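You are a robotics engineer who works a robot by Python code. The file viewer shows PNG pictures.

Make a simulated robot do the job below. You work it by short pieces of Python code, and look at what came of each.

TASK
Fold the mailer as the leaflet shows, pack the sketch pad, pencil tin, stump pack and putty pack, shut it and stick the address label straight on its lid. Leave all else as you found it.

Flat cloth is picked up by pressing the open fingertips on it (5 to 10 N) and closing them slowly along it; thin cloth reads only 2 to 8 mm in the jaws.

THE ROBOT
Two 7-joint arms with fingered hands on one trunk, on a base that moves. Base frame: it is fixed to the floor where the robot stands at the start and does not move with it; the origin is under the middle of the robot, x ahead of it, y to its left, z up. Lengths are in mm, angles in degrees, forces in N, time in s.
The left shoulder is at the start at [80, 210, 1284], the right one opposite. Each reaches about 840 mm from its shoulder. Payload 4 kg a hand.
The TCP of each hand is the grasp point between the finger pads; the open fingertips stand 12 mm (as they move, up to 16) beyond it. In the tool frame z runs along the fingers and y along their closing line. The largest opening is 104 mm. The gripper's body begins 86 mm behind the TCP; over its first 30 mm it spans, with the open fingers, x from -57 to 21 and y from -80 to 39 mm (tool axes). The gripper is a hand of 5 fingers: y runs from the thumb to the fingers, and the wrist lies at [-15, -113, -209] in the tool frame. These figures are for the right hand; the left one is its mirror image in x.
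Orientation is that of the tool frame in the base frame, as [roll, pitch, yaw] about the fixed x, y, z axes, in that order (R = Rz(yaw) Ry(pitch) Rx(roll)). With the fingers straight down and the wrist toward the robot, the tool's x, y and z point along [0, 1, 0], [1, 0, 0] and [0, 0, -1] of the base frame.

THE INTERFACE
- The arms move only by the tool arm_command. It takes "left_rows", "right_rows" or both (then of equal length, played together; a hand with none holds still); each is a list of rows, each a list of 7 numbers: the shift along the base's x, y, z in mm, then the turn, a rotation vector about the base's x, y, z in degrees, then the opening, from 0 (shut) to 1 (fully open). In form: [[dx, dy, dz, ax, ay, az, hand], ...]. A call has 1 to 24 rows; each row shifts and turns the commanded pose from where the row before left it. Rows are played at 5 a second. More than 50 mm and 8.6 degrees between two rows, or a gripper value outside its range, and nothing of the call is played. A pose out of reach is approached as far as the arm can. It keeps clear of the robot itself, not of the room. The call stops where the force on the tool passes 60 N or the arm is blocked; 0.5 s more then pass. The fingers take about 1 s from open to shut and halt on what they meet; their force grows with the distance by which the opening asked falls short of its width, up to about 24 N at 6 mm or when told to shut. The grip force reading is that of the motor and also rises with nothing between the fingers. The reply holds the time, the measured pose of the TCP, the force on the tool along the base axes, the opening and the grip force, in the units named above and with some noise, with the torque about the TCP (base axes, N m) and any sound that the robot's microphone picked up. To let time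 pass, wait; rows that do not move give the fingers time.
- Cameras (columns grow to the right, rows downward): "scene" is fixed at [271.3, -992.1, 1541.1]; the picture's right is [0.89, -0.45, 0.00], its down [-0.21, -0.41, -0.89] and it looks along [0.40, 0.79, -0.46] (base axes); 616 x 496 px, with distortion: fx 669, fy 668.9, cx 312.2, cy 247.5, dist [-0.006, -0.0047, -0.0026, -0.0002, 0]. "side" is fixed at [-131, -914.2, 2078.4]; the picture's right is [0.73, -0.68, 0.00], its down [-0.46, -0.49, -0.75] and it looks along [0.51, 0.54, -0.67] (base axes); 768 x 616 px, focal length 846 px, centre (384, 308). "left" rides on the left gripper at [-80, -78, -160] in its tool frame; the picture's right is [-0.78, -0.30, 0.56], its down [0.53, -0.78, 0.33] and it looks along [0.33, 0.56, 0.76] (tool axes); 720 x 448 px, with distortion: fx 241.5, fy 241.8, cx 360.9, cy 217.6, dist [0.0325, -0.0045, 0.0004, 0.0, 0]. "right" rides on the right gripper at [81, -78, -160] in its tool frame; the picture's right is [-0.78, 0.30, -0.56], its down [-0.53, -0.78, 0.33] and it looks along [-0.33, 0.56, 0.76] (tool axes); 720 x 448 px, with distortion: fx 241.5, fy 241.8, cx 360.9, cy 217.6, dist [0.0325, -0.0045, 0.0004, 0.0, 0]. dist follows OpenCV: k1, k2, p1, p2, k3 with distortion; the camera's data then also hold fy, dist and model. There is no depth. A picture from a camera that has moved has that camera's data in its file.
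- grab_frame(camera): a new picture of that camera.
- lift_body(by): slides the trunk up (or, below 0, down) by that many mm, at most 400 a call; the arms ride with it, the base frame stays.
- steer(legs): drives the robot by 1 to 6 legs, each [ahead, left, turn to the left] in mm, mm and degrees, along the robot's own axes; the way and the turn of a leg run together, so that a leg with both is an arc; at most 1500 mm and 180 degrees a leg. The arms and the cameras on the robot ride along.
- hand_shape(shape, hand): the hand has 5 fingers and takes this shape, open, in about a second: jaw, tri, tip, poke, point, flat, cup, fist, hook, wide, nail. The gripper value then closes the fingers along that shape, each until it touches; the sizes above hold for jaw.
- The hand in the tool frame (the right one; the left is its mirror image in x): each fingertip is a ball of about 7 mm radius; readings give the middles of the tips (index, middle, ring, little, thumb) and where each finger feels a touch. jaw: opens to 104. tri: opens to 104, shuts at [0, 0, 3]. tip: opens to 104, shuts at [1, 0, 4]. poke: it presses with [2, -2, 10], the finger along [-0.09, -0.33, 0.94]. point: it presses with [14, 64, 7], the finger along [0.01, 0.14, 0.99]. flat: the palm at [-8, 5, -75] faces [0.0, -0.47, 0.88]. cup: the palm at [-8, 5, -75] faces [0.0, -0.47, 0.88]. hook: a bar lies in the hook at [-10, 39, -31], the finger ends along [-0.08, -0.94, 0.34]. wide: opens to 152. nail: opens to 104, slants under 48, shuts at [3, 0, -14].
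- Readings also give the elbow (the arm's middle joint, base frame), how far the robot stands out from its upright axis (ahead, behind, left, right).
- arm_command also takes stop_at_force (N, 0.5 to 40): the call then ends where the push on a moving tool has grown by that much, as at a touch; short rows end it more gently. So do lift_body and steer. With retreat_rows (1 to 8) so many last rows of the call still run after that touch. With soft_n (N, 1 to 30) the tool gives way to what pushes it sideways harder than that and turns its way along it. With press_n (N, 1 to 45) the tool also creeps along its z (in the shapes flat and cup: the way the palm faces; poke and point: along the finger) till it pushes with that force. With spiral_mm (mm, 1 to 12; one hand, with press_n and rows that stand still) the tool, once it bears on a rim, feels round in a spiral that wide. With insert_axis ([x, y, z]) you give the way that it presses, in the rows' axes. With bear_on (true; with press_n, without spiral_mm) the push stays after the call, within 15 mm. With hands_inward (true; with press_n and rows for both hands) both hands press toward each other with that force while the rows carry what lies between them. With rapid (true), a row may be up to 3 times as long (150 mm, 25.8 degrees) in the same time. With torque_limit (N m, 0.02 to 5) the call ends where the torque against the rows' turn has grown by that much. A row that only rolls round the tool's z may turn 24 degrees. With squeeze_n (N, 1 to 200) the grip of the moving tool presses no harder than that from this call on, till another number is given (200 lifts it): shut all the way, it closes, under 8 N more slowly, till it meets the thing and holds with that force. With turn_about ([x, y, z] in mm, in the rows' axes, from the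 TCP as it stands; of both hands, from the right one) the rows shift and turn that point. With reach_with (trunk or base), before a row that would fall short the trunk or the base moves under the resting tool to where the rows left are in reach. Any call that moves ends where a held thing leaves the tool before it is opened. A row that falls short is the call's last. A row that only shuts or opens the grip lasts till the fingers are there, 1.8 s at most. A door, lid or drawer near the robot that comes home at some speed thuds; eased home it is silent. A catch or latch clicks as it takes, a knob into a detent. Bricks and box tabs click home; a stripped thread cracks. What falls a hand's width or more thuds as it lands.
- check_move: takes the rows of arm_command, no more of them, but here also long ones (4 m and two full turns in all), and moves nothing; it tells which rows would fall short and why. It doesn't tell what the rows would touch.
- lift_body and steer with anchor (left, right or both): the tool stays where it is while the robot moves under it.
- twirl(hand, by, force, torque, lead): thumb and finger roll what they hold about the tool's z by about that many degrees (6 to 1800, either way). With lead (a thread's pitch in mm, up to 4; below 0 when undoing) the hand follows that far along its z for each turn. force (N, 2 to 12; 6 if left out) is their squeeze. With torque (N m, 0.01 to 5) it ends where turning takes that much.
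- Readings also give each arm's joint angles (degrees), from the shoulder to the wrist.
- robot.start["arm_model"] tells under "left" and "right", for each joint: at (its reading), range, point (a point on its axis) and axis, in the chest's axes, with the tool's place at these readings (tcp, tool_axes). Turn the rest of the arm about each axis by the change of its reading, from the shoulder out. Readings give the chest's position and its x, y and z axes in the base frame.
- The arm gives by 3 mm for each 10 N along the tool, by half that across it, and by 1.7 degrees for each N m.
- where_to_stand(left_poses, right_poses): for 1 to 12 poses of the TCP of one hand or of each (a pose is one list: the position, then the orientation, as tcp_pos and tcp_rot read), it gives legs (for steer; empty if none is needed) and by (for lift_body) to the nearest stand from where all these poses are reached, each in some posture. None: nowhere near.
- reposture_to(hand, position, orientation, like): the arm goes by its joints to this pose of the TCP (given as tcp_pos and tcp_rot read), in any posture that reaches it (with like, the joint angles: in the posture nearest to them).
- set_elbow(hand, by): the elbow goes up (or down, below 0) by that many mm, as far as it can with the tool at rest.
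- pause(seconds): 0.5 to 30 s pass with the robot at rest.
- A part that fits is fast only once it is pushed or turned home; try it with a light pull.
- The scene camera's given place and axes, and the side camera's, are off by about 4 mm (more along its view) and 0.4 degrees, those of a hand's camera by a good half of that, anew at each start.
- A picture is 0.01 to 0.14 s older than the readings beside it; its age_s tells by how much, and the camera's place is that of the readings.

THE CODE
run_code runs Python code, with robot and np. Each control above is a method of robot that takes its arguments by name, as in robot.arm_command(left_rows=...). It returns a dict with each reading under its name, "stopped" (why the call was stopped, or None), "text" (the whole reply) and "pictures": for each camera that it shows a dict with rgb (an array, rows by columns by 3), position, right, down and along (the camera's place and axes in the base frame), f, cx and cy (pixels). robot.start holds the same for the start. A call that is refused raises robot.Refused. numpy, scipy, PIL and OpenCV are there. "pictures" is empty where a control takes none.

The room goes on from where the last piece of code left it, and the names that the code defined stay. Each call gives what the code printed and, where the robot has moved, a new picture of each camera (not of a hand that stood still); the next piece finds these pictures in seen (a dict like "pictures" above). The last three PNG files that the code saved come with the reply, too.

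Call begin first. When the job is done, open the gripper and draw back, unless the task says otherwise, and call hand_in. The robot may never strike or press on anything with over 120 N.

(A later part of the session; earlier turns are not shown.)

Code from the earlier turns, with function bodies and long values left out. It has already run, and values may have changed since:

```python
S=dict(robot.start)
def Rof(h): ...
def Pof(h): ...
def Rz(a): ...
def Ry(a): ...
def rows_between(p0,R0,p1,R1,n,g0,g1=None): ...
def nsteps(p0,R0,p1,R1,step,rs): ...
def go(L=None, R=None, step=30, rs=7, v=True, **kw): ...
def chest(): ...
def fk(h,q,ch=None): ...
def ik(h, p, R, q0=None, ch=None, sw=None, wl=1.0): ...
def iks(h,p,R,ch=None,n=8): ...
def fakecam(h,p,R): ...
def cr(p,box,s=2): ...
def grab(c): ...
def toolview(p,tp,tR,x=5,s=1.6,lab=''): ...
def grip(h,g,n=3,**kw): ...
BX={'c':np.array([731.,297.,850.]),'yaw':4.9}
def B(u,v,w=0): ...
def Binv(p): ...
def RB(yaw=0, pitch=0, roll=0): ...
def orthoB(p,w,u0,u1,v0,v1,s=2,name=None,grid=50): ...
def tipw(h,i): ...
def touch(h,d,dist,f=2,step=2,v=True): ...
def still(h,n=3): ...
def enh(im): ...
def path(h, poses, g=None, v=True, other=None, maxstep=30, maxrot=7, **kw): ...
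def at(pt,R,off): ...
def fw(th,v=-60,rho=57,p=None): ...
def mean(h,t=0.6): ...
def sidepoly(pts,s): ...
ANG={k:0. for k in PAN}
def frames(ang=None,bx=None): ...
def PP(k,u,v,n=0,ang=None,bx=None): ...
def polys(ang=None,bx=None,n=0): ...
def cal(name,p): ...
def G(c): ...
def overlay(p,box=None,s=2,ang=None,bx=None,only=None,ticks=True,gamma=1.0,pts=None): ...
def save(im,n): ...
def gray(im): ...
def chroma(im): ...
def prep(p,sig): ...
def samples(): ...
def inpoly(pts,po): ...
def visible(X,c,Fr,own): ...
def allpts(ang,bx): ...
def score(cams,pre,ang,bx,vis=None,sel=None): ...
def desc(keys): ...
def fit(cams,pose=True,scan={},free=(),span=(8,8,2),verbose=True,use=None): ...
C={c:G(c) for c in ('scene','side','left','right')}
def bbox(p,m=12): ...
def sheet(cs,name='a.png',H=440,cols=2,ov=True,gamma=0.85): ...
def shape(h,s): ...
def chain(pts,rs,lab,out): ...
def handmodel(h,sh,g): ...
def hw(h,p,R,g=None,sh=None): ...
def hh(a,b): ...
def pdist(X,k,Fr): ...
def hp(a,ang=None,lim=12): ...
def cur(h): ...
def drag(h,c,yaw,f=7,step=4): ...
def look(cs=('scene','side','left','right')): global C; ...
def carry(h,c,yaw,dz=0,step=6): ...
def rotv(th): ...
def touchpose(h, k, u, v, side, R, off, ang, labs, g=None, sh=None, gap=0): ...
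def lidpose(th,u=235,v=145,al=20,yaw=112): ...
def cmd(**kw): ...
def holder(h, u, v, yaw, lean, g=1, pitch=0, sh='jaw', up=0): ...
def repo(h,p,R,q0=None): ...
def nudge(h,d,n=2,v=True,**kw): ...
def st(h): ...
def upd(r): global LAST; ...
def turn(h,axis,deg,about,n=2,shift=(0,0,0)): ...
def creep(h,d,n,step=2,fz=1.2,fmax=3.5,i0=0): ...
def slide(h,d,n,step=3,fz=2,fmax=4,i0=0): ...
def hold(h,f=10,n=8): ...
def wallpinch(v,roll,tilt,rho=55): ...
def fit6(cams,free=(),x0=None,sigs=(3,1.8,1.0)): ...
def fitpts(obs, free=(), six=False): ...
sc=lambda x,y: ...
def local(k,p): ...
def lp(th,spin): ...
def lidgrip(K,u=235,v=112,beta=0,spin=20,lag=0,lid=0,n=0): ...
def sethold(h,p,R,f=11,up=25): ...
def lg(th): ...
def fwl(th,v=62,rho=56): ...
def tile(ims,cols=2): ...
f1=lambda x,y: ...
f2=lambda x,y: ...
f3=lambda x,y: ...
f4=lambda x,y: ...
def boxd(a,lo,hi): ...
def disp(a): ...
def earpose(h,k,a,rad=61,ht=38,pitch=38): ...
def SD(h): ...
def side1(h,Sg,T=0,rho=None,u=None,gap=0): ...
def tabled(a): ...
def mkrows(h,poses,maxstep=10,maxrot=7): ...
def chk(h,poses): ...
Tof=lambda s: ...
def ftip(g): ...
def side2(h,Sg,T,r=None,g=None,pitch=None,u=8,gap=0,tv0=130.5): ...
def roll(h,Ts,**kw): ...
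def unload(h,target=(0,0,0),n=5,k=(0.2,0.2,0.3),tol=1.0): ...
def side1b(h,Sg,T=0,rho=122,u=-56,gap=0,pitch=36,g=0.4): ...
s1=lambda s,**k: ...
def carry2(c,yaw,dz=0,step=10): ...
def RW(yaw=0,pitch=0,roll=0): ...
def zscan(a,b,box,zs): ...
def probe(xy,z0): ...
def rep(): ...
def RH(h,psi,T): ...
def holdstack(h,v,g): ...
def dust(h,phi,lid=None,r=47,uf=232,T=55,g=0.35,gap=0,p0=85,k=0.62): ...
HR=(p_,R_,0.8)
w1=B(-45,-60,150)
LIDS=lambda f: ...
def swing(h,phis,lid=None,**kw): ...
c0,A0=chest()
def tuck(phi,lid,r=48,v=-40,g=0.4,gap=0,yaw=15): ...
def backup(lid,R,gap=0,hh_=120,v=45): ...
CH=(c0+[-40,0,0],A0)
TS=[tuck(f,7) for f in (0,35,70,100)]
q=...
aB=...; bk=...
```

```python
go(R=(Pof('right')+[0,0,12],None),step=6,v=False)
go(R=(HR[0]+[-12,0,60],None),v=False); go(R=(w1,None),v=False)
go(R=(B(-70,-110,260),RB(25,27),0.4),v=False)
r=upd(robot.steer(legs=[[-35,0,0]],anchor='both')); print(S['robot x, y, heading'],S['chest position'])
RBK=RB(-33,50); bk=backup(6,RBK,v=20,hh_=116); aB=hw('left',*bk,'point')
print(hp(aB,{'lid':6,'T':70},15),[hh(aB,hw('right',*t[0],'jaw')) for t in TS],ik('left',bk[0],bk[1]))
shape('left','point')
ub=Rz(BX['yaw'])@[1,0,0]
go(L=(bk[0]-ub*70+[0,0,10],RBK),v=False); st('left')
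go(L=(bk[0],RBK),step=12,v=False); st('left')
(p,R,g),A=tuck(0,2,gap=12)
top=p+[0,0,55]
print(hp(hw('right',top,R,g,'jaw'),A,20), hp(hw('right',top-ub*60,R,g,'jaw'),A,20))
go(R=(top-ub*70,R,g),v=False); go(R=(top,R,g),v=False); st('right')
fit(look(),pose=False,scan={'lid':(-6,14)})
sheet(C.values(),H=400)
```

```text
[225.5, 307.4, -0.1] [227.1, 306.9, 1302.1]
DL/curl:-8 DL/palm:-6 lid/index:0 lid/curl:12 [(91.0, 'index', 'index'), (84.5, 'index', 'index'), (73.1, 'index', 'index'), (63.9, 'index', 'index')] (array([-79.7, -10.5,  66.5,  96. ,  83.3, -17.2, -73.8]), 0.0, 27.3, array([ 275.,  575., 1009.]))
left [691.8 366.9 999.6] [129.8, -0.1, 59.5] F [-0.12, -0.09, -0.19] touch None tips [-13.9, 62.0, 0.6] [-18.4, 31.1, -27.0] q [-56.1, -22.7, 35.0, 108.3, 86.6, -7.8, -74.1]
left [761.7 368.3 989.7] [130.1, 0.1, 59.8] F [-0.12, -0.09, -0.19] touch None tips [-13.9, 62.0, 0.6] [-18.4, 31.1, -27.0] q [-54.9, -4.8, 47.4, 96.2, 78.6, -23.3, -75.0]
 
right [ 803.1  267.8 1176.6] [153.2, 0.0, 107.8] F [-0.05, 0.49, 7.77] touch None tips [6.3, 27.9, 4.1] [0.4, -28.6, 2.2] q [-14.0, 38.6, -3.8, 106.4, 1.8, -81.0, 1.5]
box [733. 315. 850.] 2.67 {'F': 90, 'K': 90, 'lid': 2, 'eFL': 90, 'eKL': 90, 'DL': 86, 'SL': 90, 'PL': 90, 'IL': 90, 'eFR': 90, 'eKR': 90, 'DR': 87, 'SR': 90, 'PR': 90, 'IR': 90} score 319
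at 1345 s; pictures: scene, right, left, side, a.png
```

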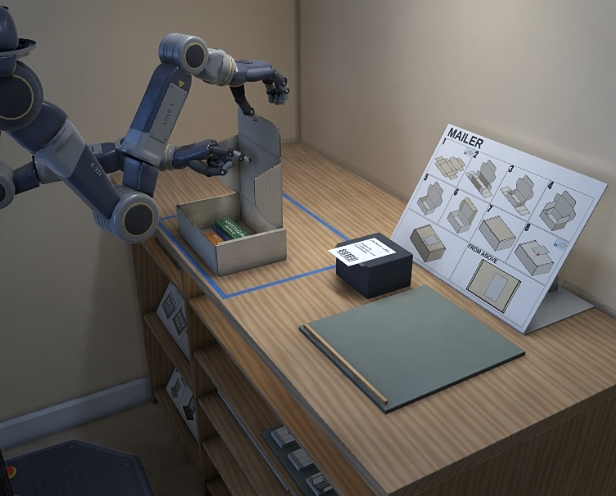

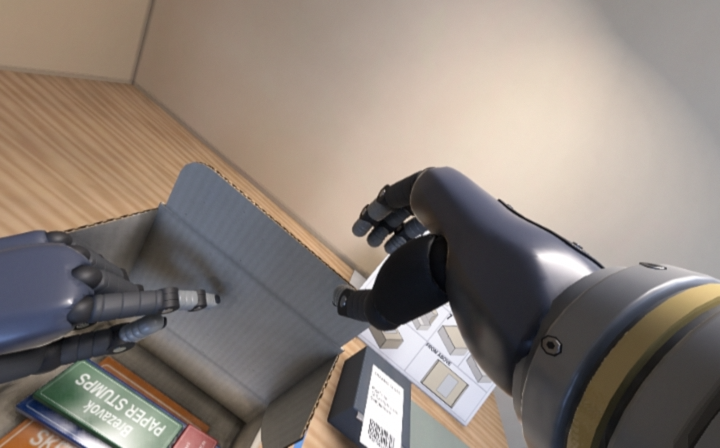

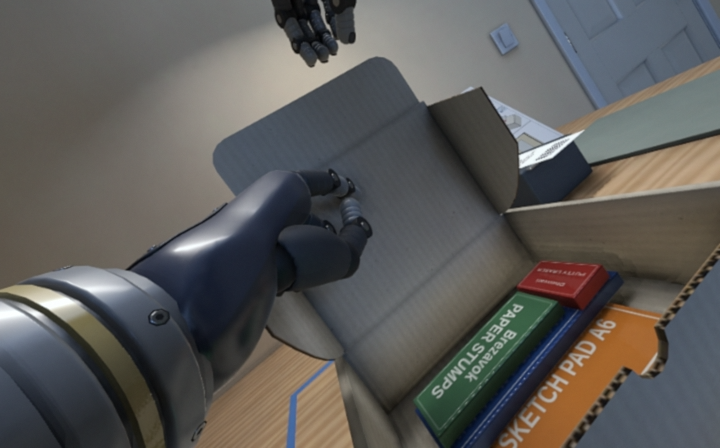

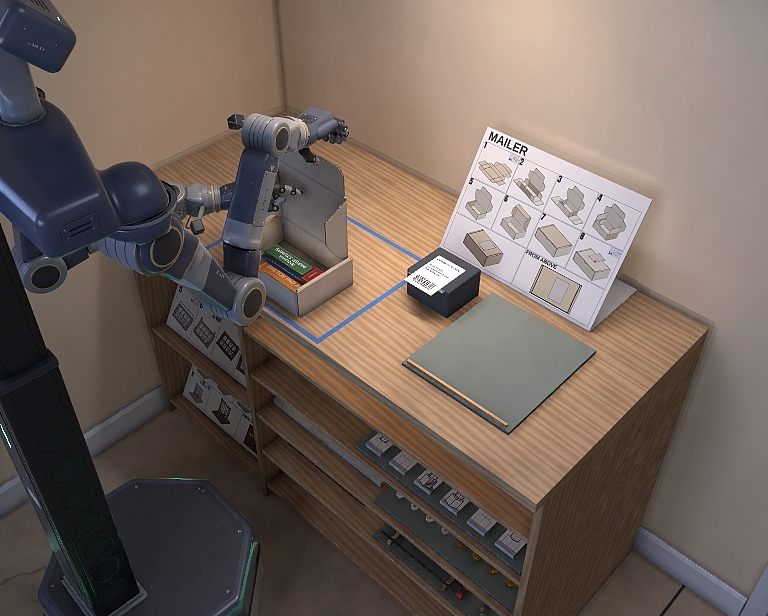

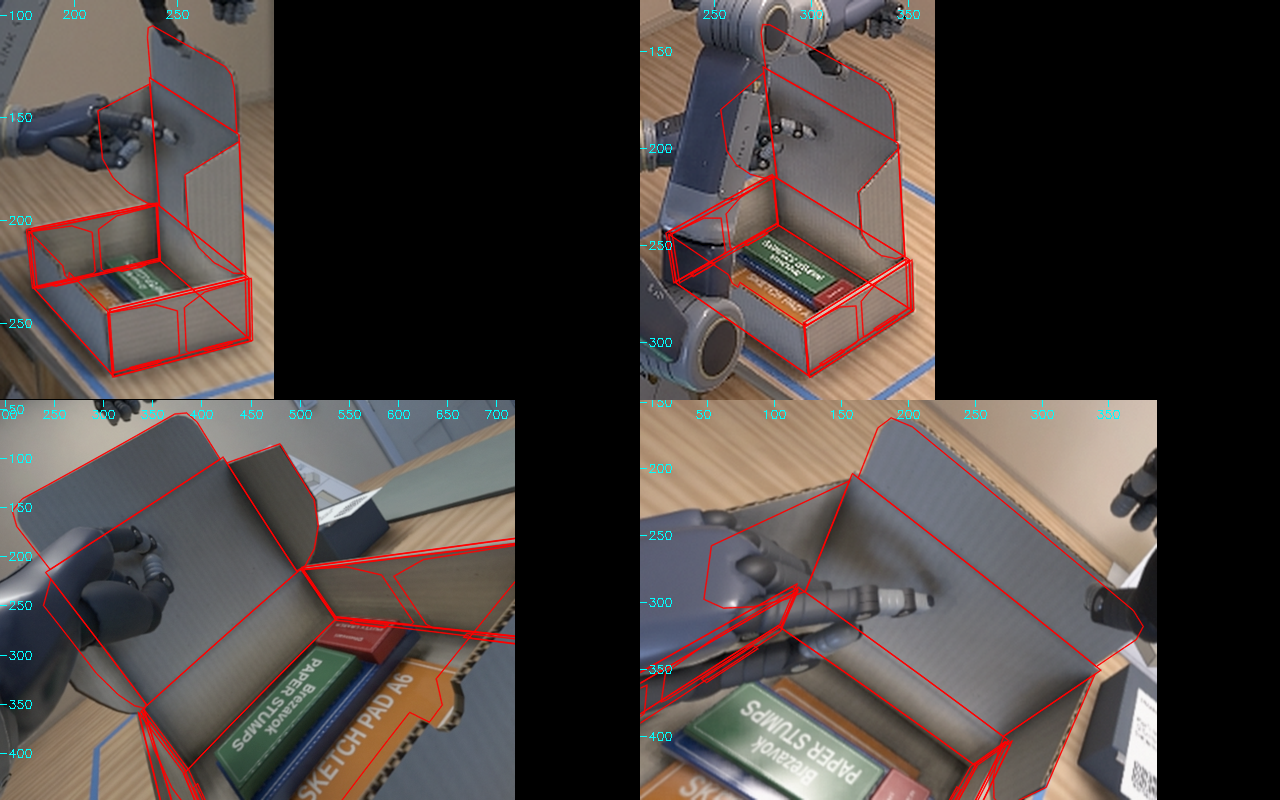

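```python
print(mean('left'),LAST.get('left_touch'))
RBK=RB(-27,50); bk=backup(6,RBK,v=3,hh_=116); aB=hw('left',*bk,'point')
print(hp(aB,{'lid':6,'T':70},15),[hh(aB,hw('right',*t[0],'jaw')) for t in TS])
go(L=(bk[0],RBK),step=8,v=False); print(mean('left'),LAST.get('left_touch'))
go(R=(p,R,g),step=10,v=False); print(mean('right'),LAST.get('right_touch'))
def tswing(pl,**kw):
    ps=[]
    for f,l in pl:
        (p,R,g),A=tuck(f,l,**kw); ps.append((p,R,g))
    r=path('right',ps,v=False,maxstep=6); ANG.update(A)
    print(pl[-1],mean('right'),S['left_mean force'],LAST.get('right_touch'),LAST.get('left_touch'),S['right_joint angles']); return r
tswing([(0,2),(5,6),(15,7),(30,7),(45,7)])
fit(look(),pose=False,scan={'lid':(0,14)},free=['T'])
sheet(C.values(),H=400)
```

```text
[-0.17, -0.18, -0.14] None
lid/index:0 DL/palm:9 DL/curl:12 [(75.0, 'index', 'thumb'), (71.1, 'index', 'index'), (57.1, 'index', 'index'), (45.5, 'cam', 'cam')]
[0.5, 0.14, 0.08] None
[-0.23, 0.03, -0.25] None
(45, 7) [3.91, 0.32, 2.82] [-4.01, -0.35, -2.2] [[7.5, 22.5, 4.6], None, None, None, None] [[-9.9, 68.2, 5.8], None, None, None, None] [-15.8, 7.7, -6.0, 120.0, -4.8, -53.2, 5.0]
box [733. 315. 850.] 2.67 {'F': 90, 'K': 90, 'lid': 16, 'T': 42, 'eFL': 90, 'eKL': 90, 'DL': 86, 'SL': 90, 'PL': 90, 'IL': 90, 'eFR': 90, 'eKR': 90, 'DR': 87, 'SR': 90, 'PR': 90, 'IR': 90} score 247
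at 1354 s; pictures: scene, right, left, side, a.png
```

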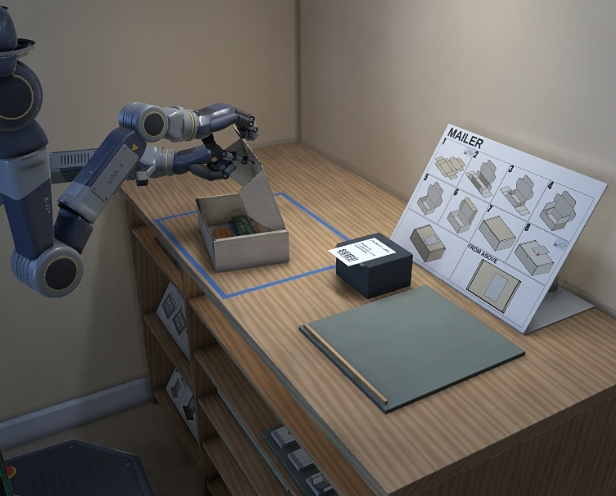

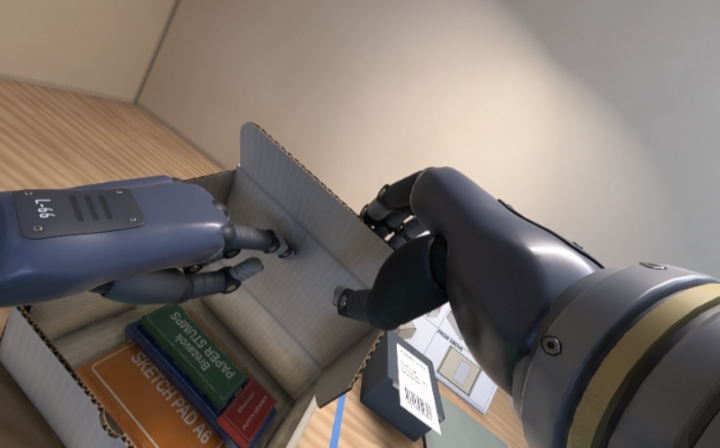

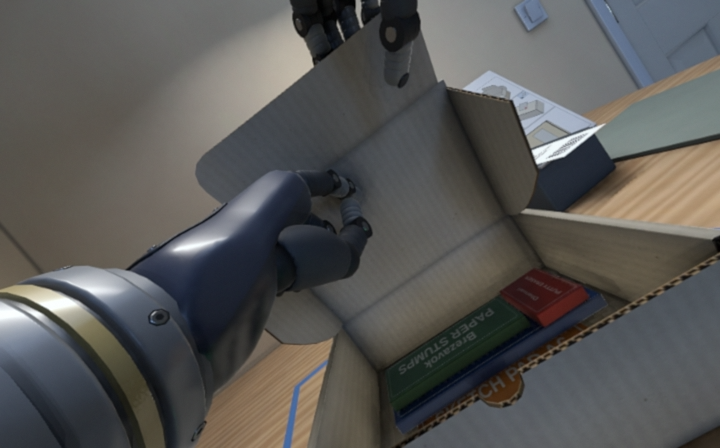

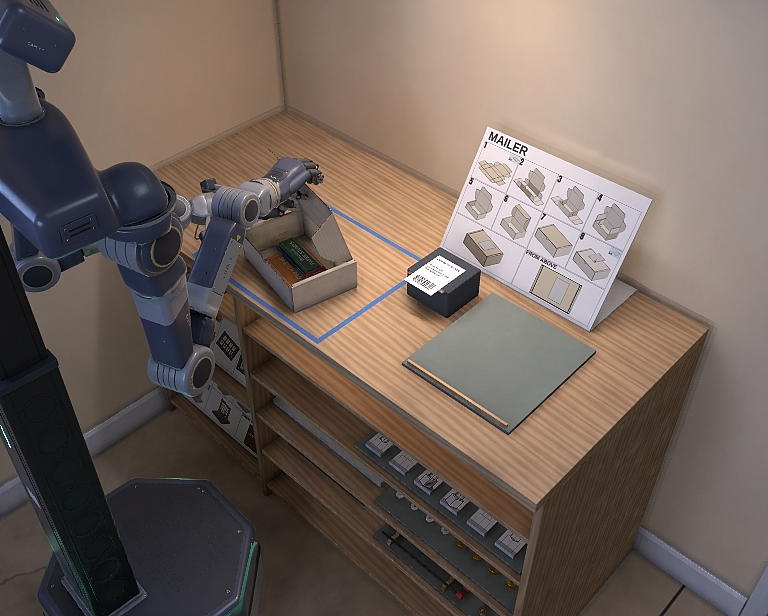

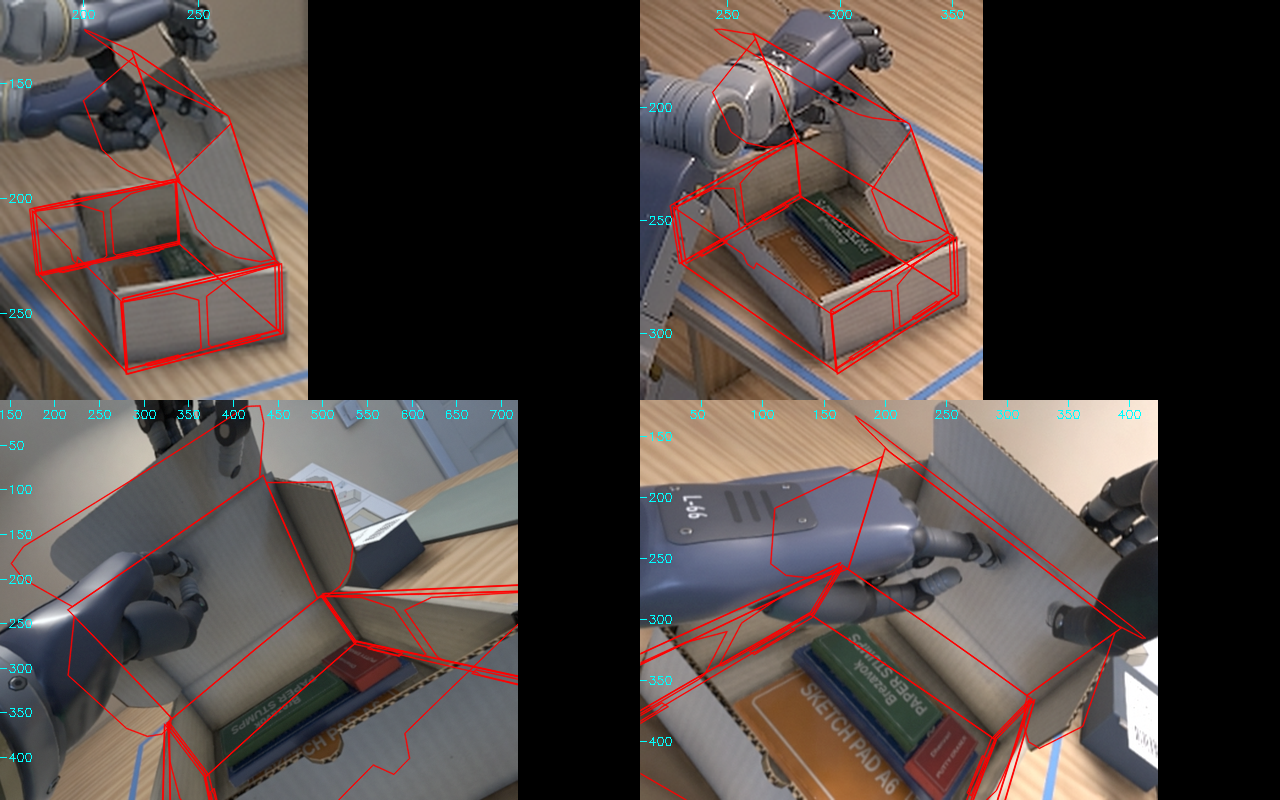

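```python
tswing([(30,7),(15,7),(5,4)])
go(R=(Pof('right')+[10,0,50],None),step=10,v=False); print(mean('right'),S['left_mean force'])
BX['c']=np.array([757.,312,850]); BX['yaw']=-8; ANG.update(lid=8,T=15)
look()
use=['base','F','K','SL','SR','PL','PR','IL','IR']
fit(list(C.values()),pose=True,span=(12,12,5),use=use)
fit(list(C.values()),pose=False,scan={'lid':(-2,24),'T':(0,40)})
sheet(C.values(),H=400)
```

```text
(5, 4) [0.52, 0.0, -0.12] [0.07, 0.29, 0.16] [[8.9, 23.2, 2.6], None, None, None, None] None [-14.6, 25.1, -5.0, 110.9, -0.1, -71.0, 2.3]
[-0.27, -0.27, -0.27] [0.46, -0.34, 0.54]
box [757. 320. 850.] -8.33 {'F': 90, 'K': 90, 'lid': 8, 'T': 15, 'eFL': 90, 'eKL': 90, 'DL': 86, 'SL': 90, 'PL': 90, 'IL': 90, 'eFR': 90, 'eKR': 90, 'DR': 87, 'SR': 90, 'PR': 90, 'IR': 90} score 200
box [757. 320. 850.] -8.33 {'F': 90, 'K': 90, 'lid': 4, 'T': 4, 'eFL': 90, 'eKL': 90, 'DL': 86, 'SL': 90, 'PL': 90, 'IL': 90, 'eFR': 90, 'eKR': 90, 'DR': 87, 'SR': 90, 'PR': 90, 'IR': 90} score 395
at 1359 s; pictures: scene, right, side, a.png
```

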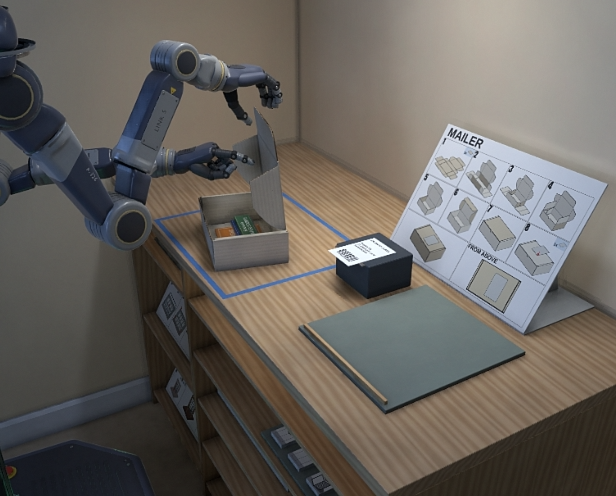

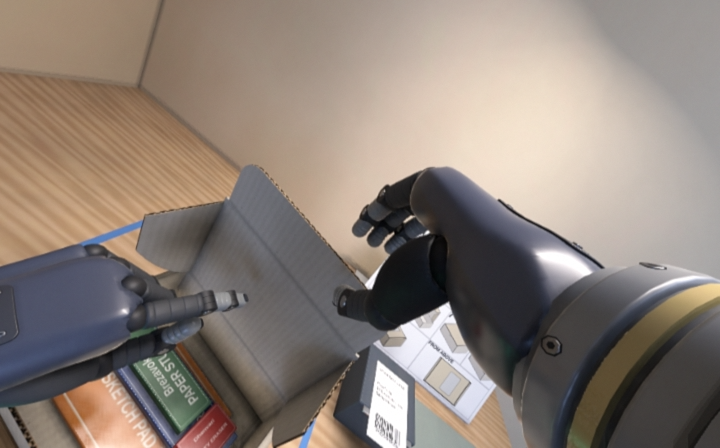

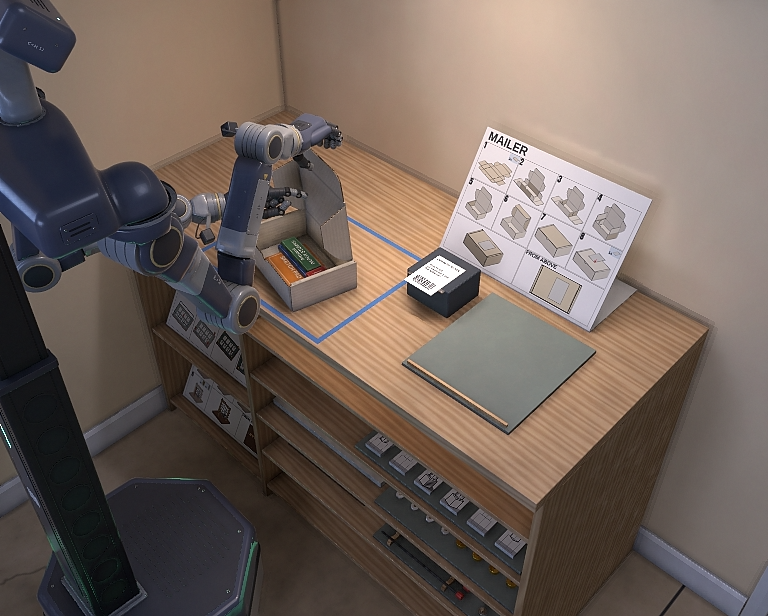

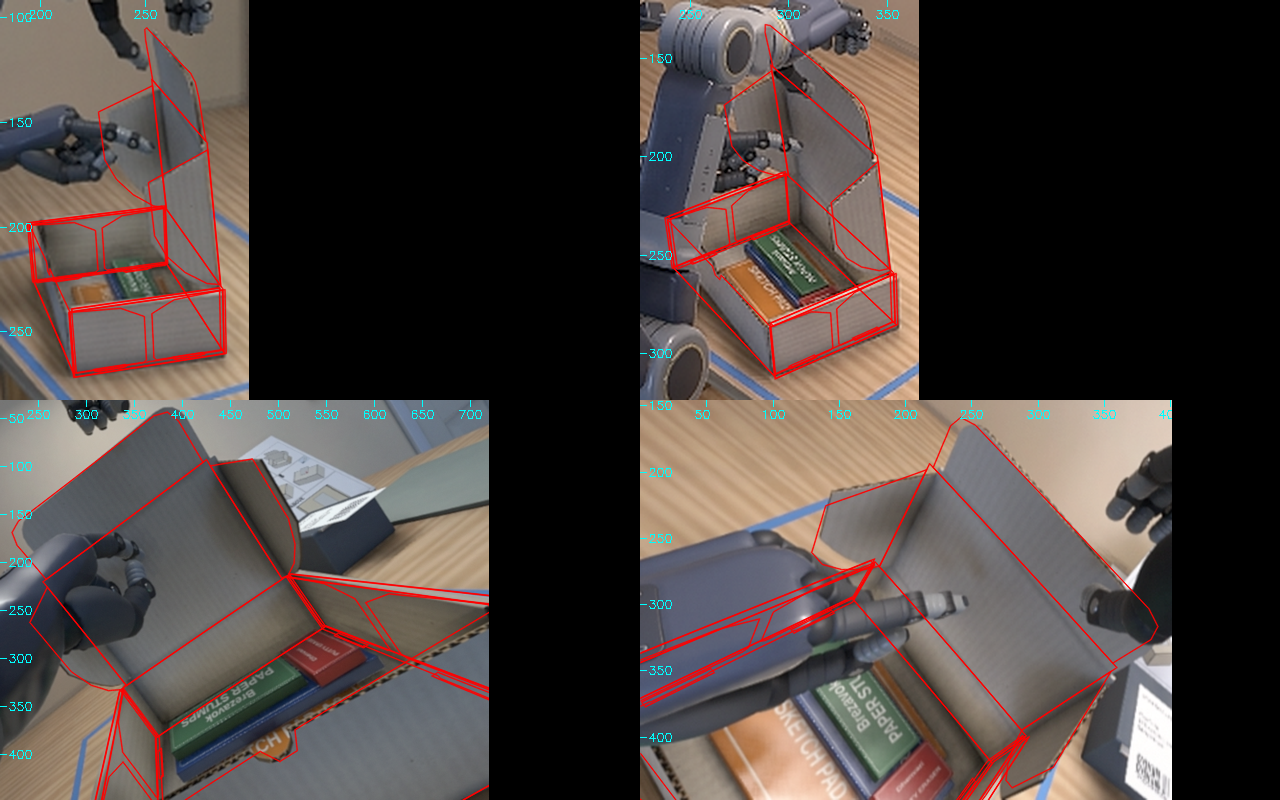

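```python
BX['c']=np.array([758.,319,850]); BX['yaw']=-8.2; ANG.update(lid=4,T=4)
V0=-18
def tuck(phi,lid,r=53,v=V0,g=0.36,gap=0,yaw=20):
    A={'T':phi,'lid':lid}; R=RB(yaw,20+0.3*phi)
    p,R=touchpose('right','T',310.5+r,v,-1,R,ftip(g)+[14,0,0],A,['index','middle','ring'],g,'jaw',gap=gap)
    return (p,R,g),A
def both(phi,lid,gap=0):
    t,A=tuck(phi,lid,gap=gap); a=float(np.interp(phi,[30,80],[11,42]))
    b=backup(lid,RB(-25,56),v=V0,hh_=157-a)
    return t,b,A
for f,l in ((4,6),(20,11),(40,11),(60,11),(80,11)):
    t,b,A=both(f,l); aR=hw('right',*t,'jaw'); aB=hw('left',*b,'point')
    print(f,'R',hp(aR,A),'| L',hp(aB,A),'|',hh(aR,aB),ik('right',t[0],t[1])[:3],ik('left',b[0],b[1])[:3])
```

```text
4 R T/index:0 T/middle:6 T/ring:11 | L lid/index:0 T/index:6 | (35.9, 'thumb', 'index') (array([ 23.7,  60.2, -68.5, 103.9,  17. , -78.6,  50.3]), 0.0, 36.4) (array([  61.8,   18.8,  -89.5,   90.3,  134.3,   -6. , -115.3]), 0.0, 29.7)
20 R T/index:0 T/middle:5 T/ring:10 | L lid/index:0 T/index:6 | (36.5, 'thumb', 'index') (array([ 25.9,  52.9, -72.9, 112.1,   5.8, -79.4,  53. ]), 0.0, 34.9) (array([  69.3,   17.8,  -96.4,   92.2,  134.3,   -6.4, -116.5]), 0.0, 29.7)
40 R T/index:0 T/middle:4 T/ring:8 | L lid/index:0 T/index:11 | (33.2, 'index', 'index') (array([ 29.8,  44.4, -79.2, 115.9,  -7.6, -74.6,  54.4]), 0.0, 31.1) (array([  69.2,   16.6,  -95.5,   90.9,  134.4,   -7.8, -117.8]), 0.0, 29.6)
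60 R T/index:0 T/middle:2 T/ring:6 | L lid/index:0 | (31.3, 'index', 'index') (array([ 36.9,  35.5, -88.4, 116.6, -22.4, -66.6,  57.1]), 0.0, 30.4) (array([  68.5,   14.3,  -93.1,   88.3,  134.8,  -10.6, -120.4]), 0.0, 29.2)
80 R T/index:0 T/middle:0 T/ring:3 | L lid/index:0 T/curl:11 | (27.4, 'index', 'index') (array([-77.1,  -0.3,  43.2, 114.2, -35.7, -39.4,  32.9]), 0.0, 29.9) (array([  67. ,   12.3,  -89.9,   85.6,  135.2,  -13.3, -122.9]), 0.0, 28.8)
at 1359 s; pictures: none, as the robot has not moved
```

```python
def path2(pairs,maxstep=6,maxrot=5,**kw):
    cur_={h:(Pof(h),Rof(h)) for h in ('right','left')}; rows={'right':[],'left':[]}
    for t,b in pairs:
        T={'right':t,'left':b}
        n=max(nsteps(*cur_[h],np.array(T[h][0]),T[h][1],maxstep,maxrot) for h in T)
        for h in T:
            rows[h]+=rows_between(*cur_[h],np.array(T[h][0]),T[h][1],n,T[h][2]); cur_[h]=(np.array(T[h][0]),T[h][1])
    for i in range(0,len(rows['left']),24):
        r=cmd(left_rows=rows['left'][i:i+24],right_rows=rows['right'][i:i+24],**kw)
        if r['stopped']: break
    return r
def rep2(): print('R',mean('right'),LAST.get('right_touch'),'L',S['left_mean force'],LAST.get('left_touch'))
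t0,A=tuck(4,4,gap=10); _,b0,_=both(10,11)
go(R=(t0[0]+[0,0,55],t0[1],t0[2]),L=b0,step=12,v=False); st('left')
go(R=t0,step=10,v=False); rep2()
prs=[]
for f,l in ((4,5),(8,11),(16,11),(28,11),(40,11)):
    t,b,A=both(f,l); prs.append((t,b if l==11 else b0))
path2(prs); ANG.update(A); rep2()
look()
sheet(C.values(),H=400)
```

```text
left [ 777.5  327.1 1012.6] [124.3, -0.1, 56.5] F [0.46, -0.34, 0.54] touch None tips [-13.9, 63.0, -0.3] [-18.4, 31.1, -27.0] q [-57.1, 1.4, 48.5, 92.2, 88.9, -24.8, -88.9]
R [0.02, -0.12, -0.14] None L [0.13, -0.13, -0.14] None
R [4.83, -0.58, 1.1] [[8.3, 20.8, 5.5], None, None, None, None] L [-5.3, 0.8, -1.09] [[-10.1, 69.0, 6.2], None, None, None, None]
at 1367 s; pictures: scene, right, left, side, a.png
```

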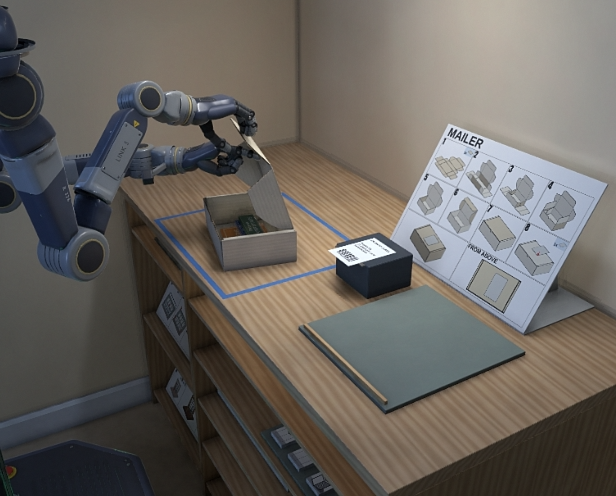

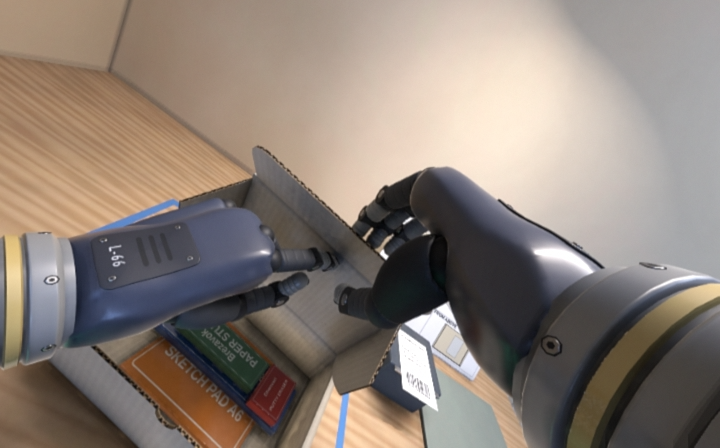

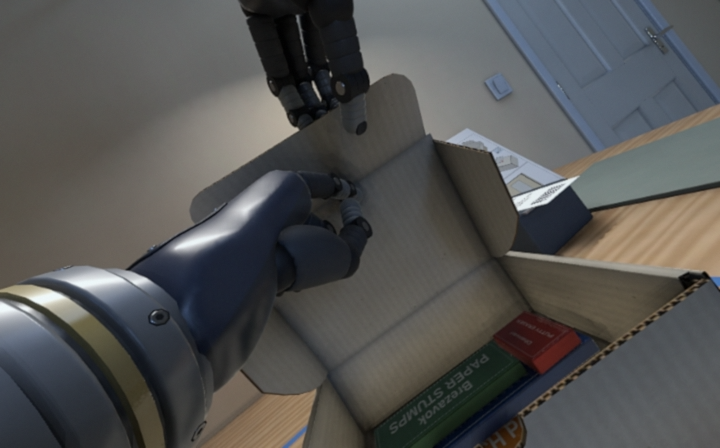

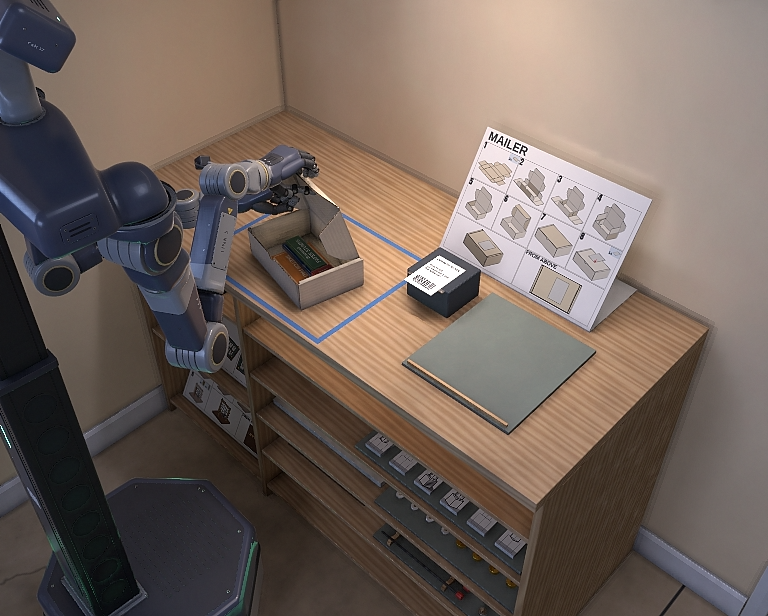

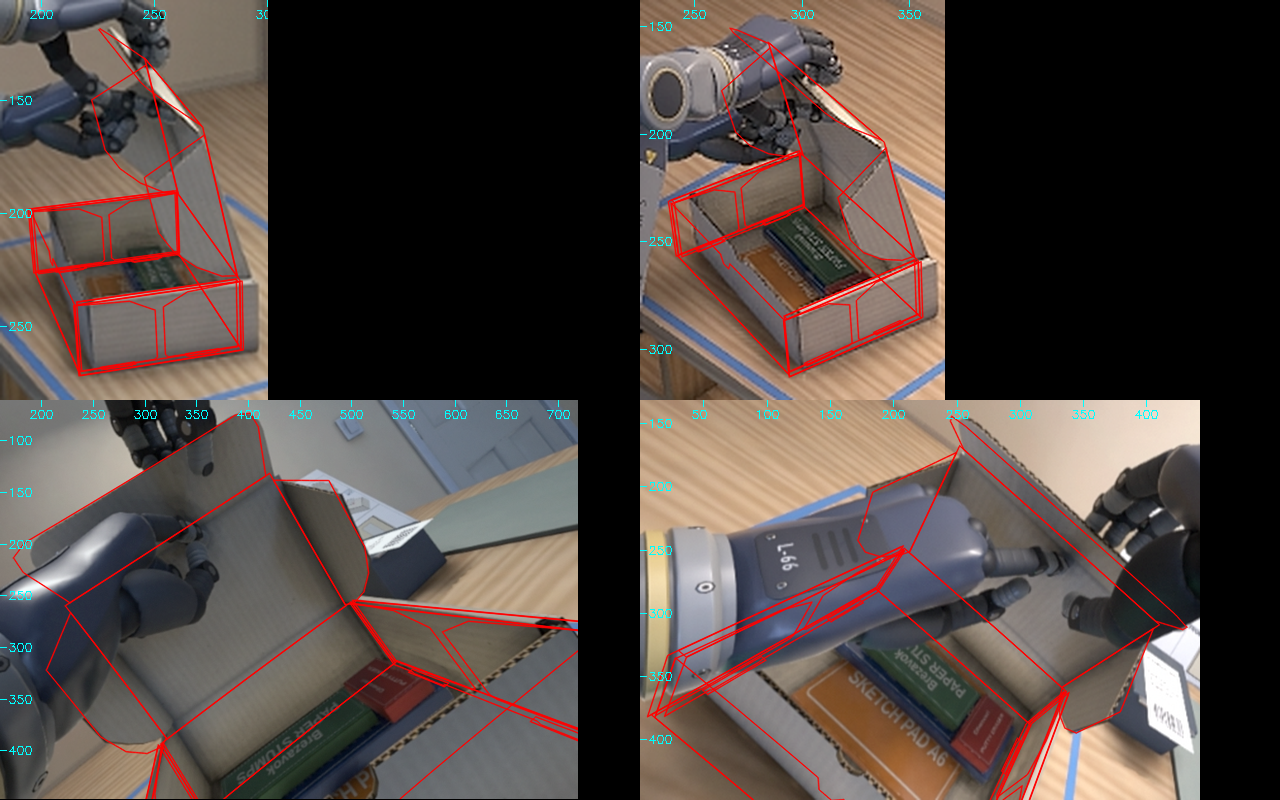

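```python
t,b,A=both(20,11); path2([(t,b)])
t,b,A=both(4,8); path2([(t,b0)])
t0,A=tuck(0,0,gap=10); go(R=t0,step=8,v=False); rep2()
go(R=(t0[0]+[5,0,50],t0[1],t0[2]),L=(Pof('left')+[-70,15,-10],None),step=12,v=False)
BX['c']=np.array([776.,314,850]); BX['yaw']=-9; ANG.update(lid=8,T=12)
look()
fit(list(C.values()),pose=True,span=(12,12,4),use=use)
fit(list(C.values()),pose=True,span=None,scan={'lid':(-2,24),'T':(0,40)})
sheet(C.values(),H=400)
```

```text
R [0.03, 0.22, -0.28] None L [-0.14, 0.01, -0.22] None
box [777.  318.5 850. ] -7.83 {'F': 90, 'K': 90, 'lid': 8, 'T': 12, 'eFL': 90, 'eKL': 90, 'DL': 86, 'SL': 90, 'PL': 90, 'IL': 90, 'eFR': 90, 'eKR': 90, 'DR': 87, 'SR': 90, 'PR': 90, 'IR': 90} score 266
box [775.5 313.5 850. ] -9.0 {'F': 90, 'K': 90, 'lid': 7, 'T': 7, 'eFL': 90, 'eKL': 90, 'DL': 86, 'SL': 90, 'PL': 90, 'IL': 90, 'eFR': 90, 'eKR': 90, 'DR': 87, 'SR': 90, 'PR': 90, 'IR': 90} score 523
at 1374 s; pictures: scene, right, left, side, a.png
```

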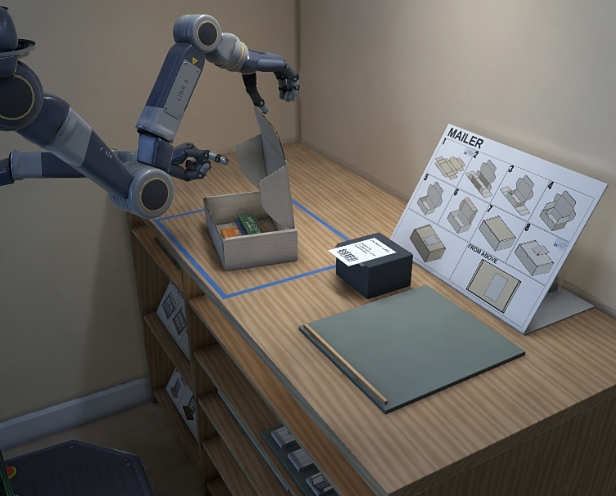

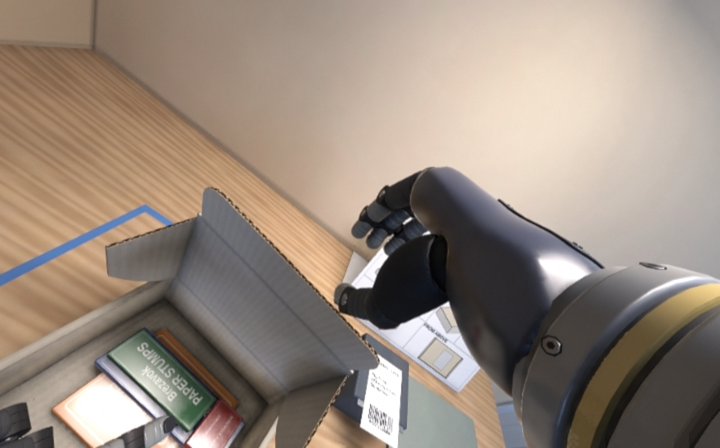

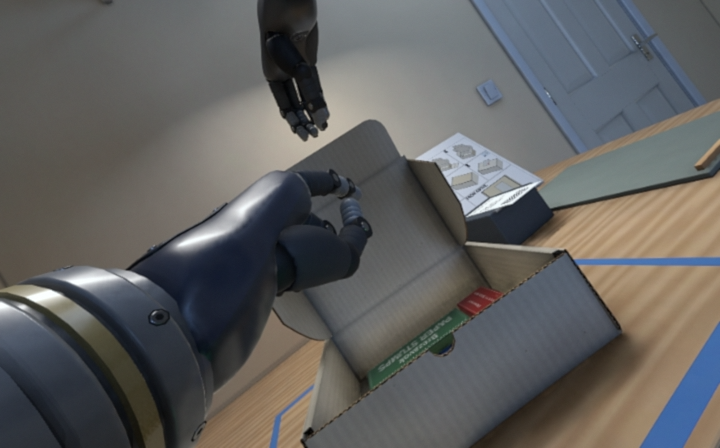

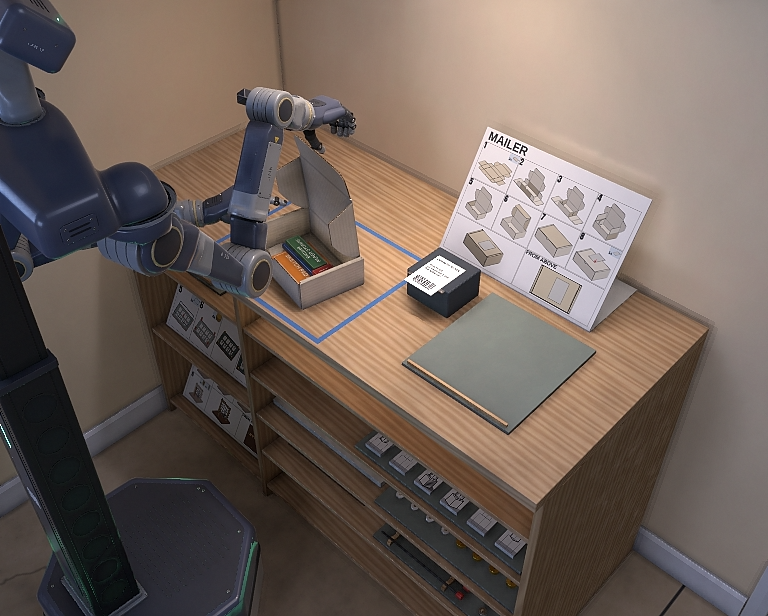

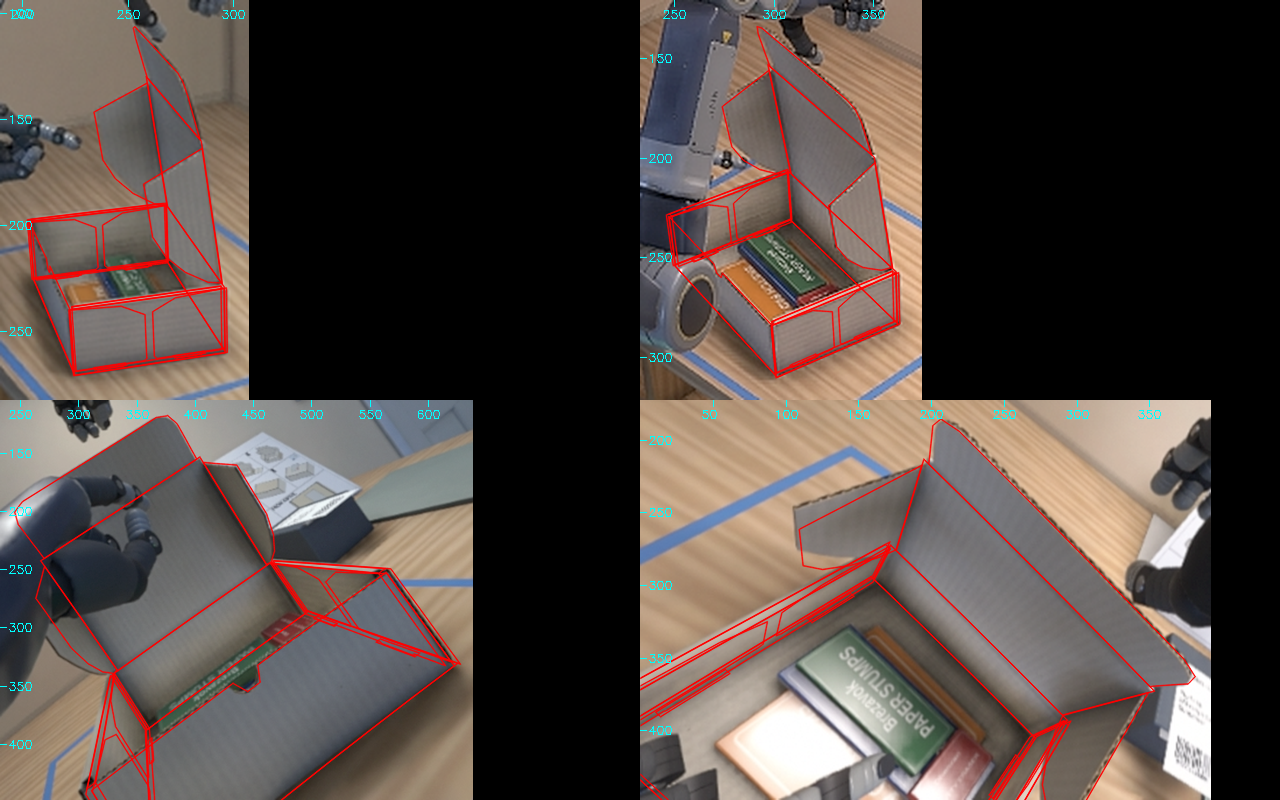

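```python
ANG['DL']=75
R_=RB(-90)@Ry(27); p_=B(11,22,0); a=hw('left',p_,R_,0.8,'jaw'); p_=p_+[0,0,883.5-(a[0][:,2]-a[1]).min()]; HL=(p_,R_,0.8); aL=hw('left',*HL,'jaw')
print(hp(aL,{'lid':14,'T':30},20),'|',hp(aL,{'lid':-8,'T':100},20),ik('left',p_,R_,[30,35,-70,85,50,-60,-60]))
LT=lambda f: float(np.interp(f,[7,15,25,45,70,100,110],[7,12,11,5,-2,-8,-9]))
def edge(phi,lid=None,v=-35,pitch=47,gap=0,yaw=0,off=(-12,80,-42)):
    A={'T':phi,'lid':LT(phi) if lid is None else lid}; R=RB(yaw,pitch); E=PP('T',375,v,0,{**ANG,**A})
    for dz in np.arange(40,-15,-0.5):
        p=E+[0,0,dz]-R@np.array(off,float); a=hw('right',p,R,1,'flat'); m=np.isin(a[2],['index','middle','ring','little','thumb'])
        if (pdist(a[0][m],'T',frames({**ANG,**A}))-a[1][m]).min()<=gap: break
    return (p,R,1.0),A
q=S['right_joint angles']
for f in (7,15,25,45,70,100):
    t,A=edge(f); a=hw('right',*t,'flat'); o=ik('right',t[0],t[1],q); q=o[0]
    print(f,Binv(t[0]).round(0),hp(a,A),hh(a,aL),o)
st('left'); print(S['left_elbow'])
```

```text
DL/wrist:9 |  (array([ 28.9,  46.4, -72.7,  68.7,  73.7, -51.8, -85.4]), 0.0, 63.2, array([ 482.,  638., 1091.]))
7 [ 21. -23. 221.] T/little:0 T/index:2 T/ring:3 T/middle:5 T/thumb:11 (48.3, 'cam', 'wrist') (array([ 17.2,  45.9, -89.5,  96. , -37.5, -86.3,  85.1]), 0.0, 28.7, array([ 505.,   15., 1093.]))
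15 [ -6. -23. 213.] T/little:0 T/index:2 T/ring:3 T/middle:5 T/thumb:11 (67.4, 'cam', 'wrist') (array([ 17.6,  38.5, -88.5,  98.8, -44.5, -86.6,  81.8]), 0.0, 28.4, array([ 477.,   23., 1067.]))
25 [-12. -23. 209.] T/little:0 T/index:2 T/ring:3 T/middle:5 T/thumb:11 (69.3, 'thumb', 'wrist') (array([ 17.9,  37. , -89. ,  99. , -46. , -86.6,  81.9]), 0.0, 28.4, array([ 471.,   24., 1062.]))
45 [ -7. -23. 200.] T/little:0 T/index:2 T/ring:3 T/middle:5 T/thumb:11 (65.3, 'thumb', 'wrist') (array([ 18.3,  38.2, -90.7,  97.3, -45.2, -86.4,  84.3]), 0.0, 28.6, array([ 475.,   21., 1067.]))
70 [  1. -23. 183.] T/little:0 T/index:2 T/ring:3 T/middle:5 T/thumb:11 (51.4, 'cam', 'cam') (array([ 18.6,  40.5, -93.8,  94. , -43.5, -86. ,  89. ]), 0.0, 29.0, array([ 484.,   17., 1075.]))
100 [ 13. -23. 156.] T/little:0 T/index:2 T/ring:3 T/middle:5 T/thumb:11 (26.0, 'cam', 'cam') (array([ 18. ,  43.6, -98.4,  88.5, -41. , -85.5,  96.5]), 0.0, 29.5, array([ 498.,   15., 1087.]))
left [ 706.7  341.2 1003.6] [124.2, 0.1, 56.9] F [-0.14, 0.01, -0.22] touch None tips [-14.3, 62.3, 0.0] [-18.4, 31.1, -27.0] q [-51.3, -16.7, 31.5, 102.3, 120.5, -13.4, -111.7]
[232.9, 592.8, 1019.6]
at 1374 s; pictures: none, as the robot has not moved
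```

```python
go(R=(B(-20,-60,330),RB(10,35)),v=False); shape('right','flat')
go(L=(B(-110,90,170),RB(-35,45)),v=False); shape('left','jaw'); st('left')
w1=B(-50,70,150)
qb=ik('left',w1,HL[1],[30,35,-70,85,50,-60,-60]); print(qb)
qa=np.array(S['left_joint angles'])
tr=[]
for t in np.linspace(0,1,9):
    q=qa*(1-t)+qb[0]*t; pp,RR,pts=fk('left',q,chest()); print(round(t,2),Binv(pp).round(0),hp(hw('left',pp,RR,1,'jaw'),None,30))
chk('left',[(w1,HL[1]),(HL[0]+[-12,0,60],HL[1]),(HL[0],HL[1])])
```

```text
left [ 681.9  420.2 1020.9] [134.8, 0.0, 46.1] F [-0.14, 0.01, -0.22] touch None tips [-6.1, 58.0, 3.2] [-0.9, -55.0, 2.4] q [-75.1, -34.1, 64.6, 109.1, 99.4, -29.4, -70.4]
(array([ 38. ,  37.5, -55. ,  93.8,  62.1, -79.3, -79.6]), 0.0, 35.7, array([ 432.,  639., 1057.]))
0.0 [-110.   90.  172.] 
0.12 [-133.   34.  141.] 
0.25 [-137.  -26.  147.] 
0.38 [-126.  -74.  175.] 
0.5 [-108. -102.  206.] 
0.62 [ -88. -105.  225.] 
0.75 [-69. -82. 221.] 
0.88 [-54. -25. 193.] 
1.0 [-54.  69. 150.] 
every row is in reach
left fingertips at the last pose, as now bent (base frame): [[777.0, 275.0, 891.0], [792.0, 272.0, 898.0], [805.0, 270.0, 909.0], [811.0, 273.0, 932.0], [800.0, 390.0, 895.0]]
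at 1378 s; pictures: scene, right, left, side
```

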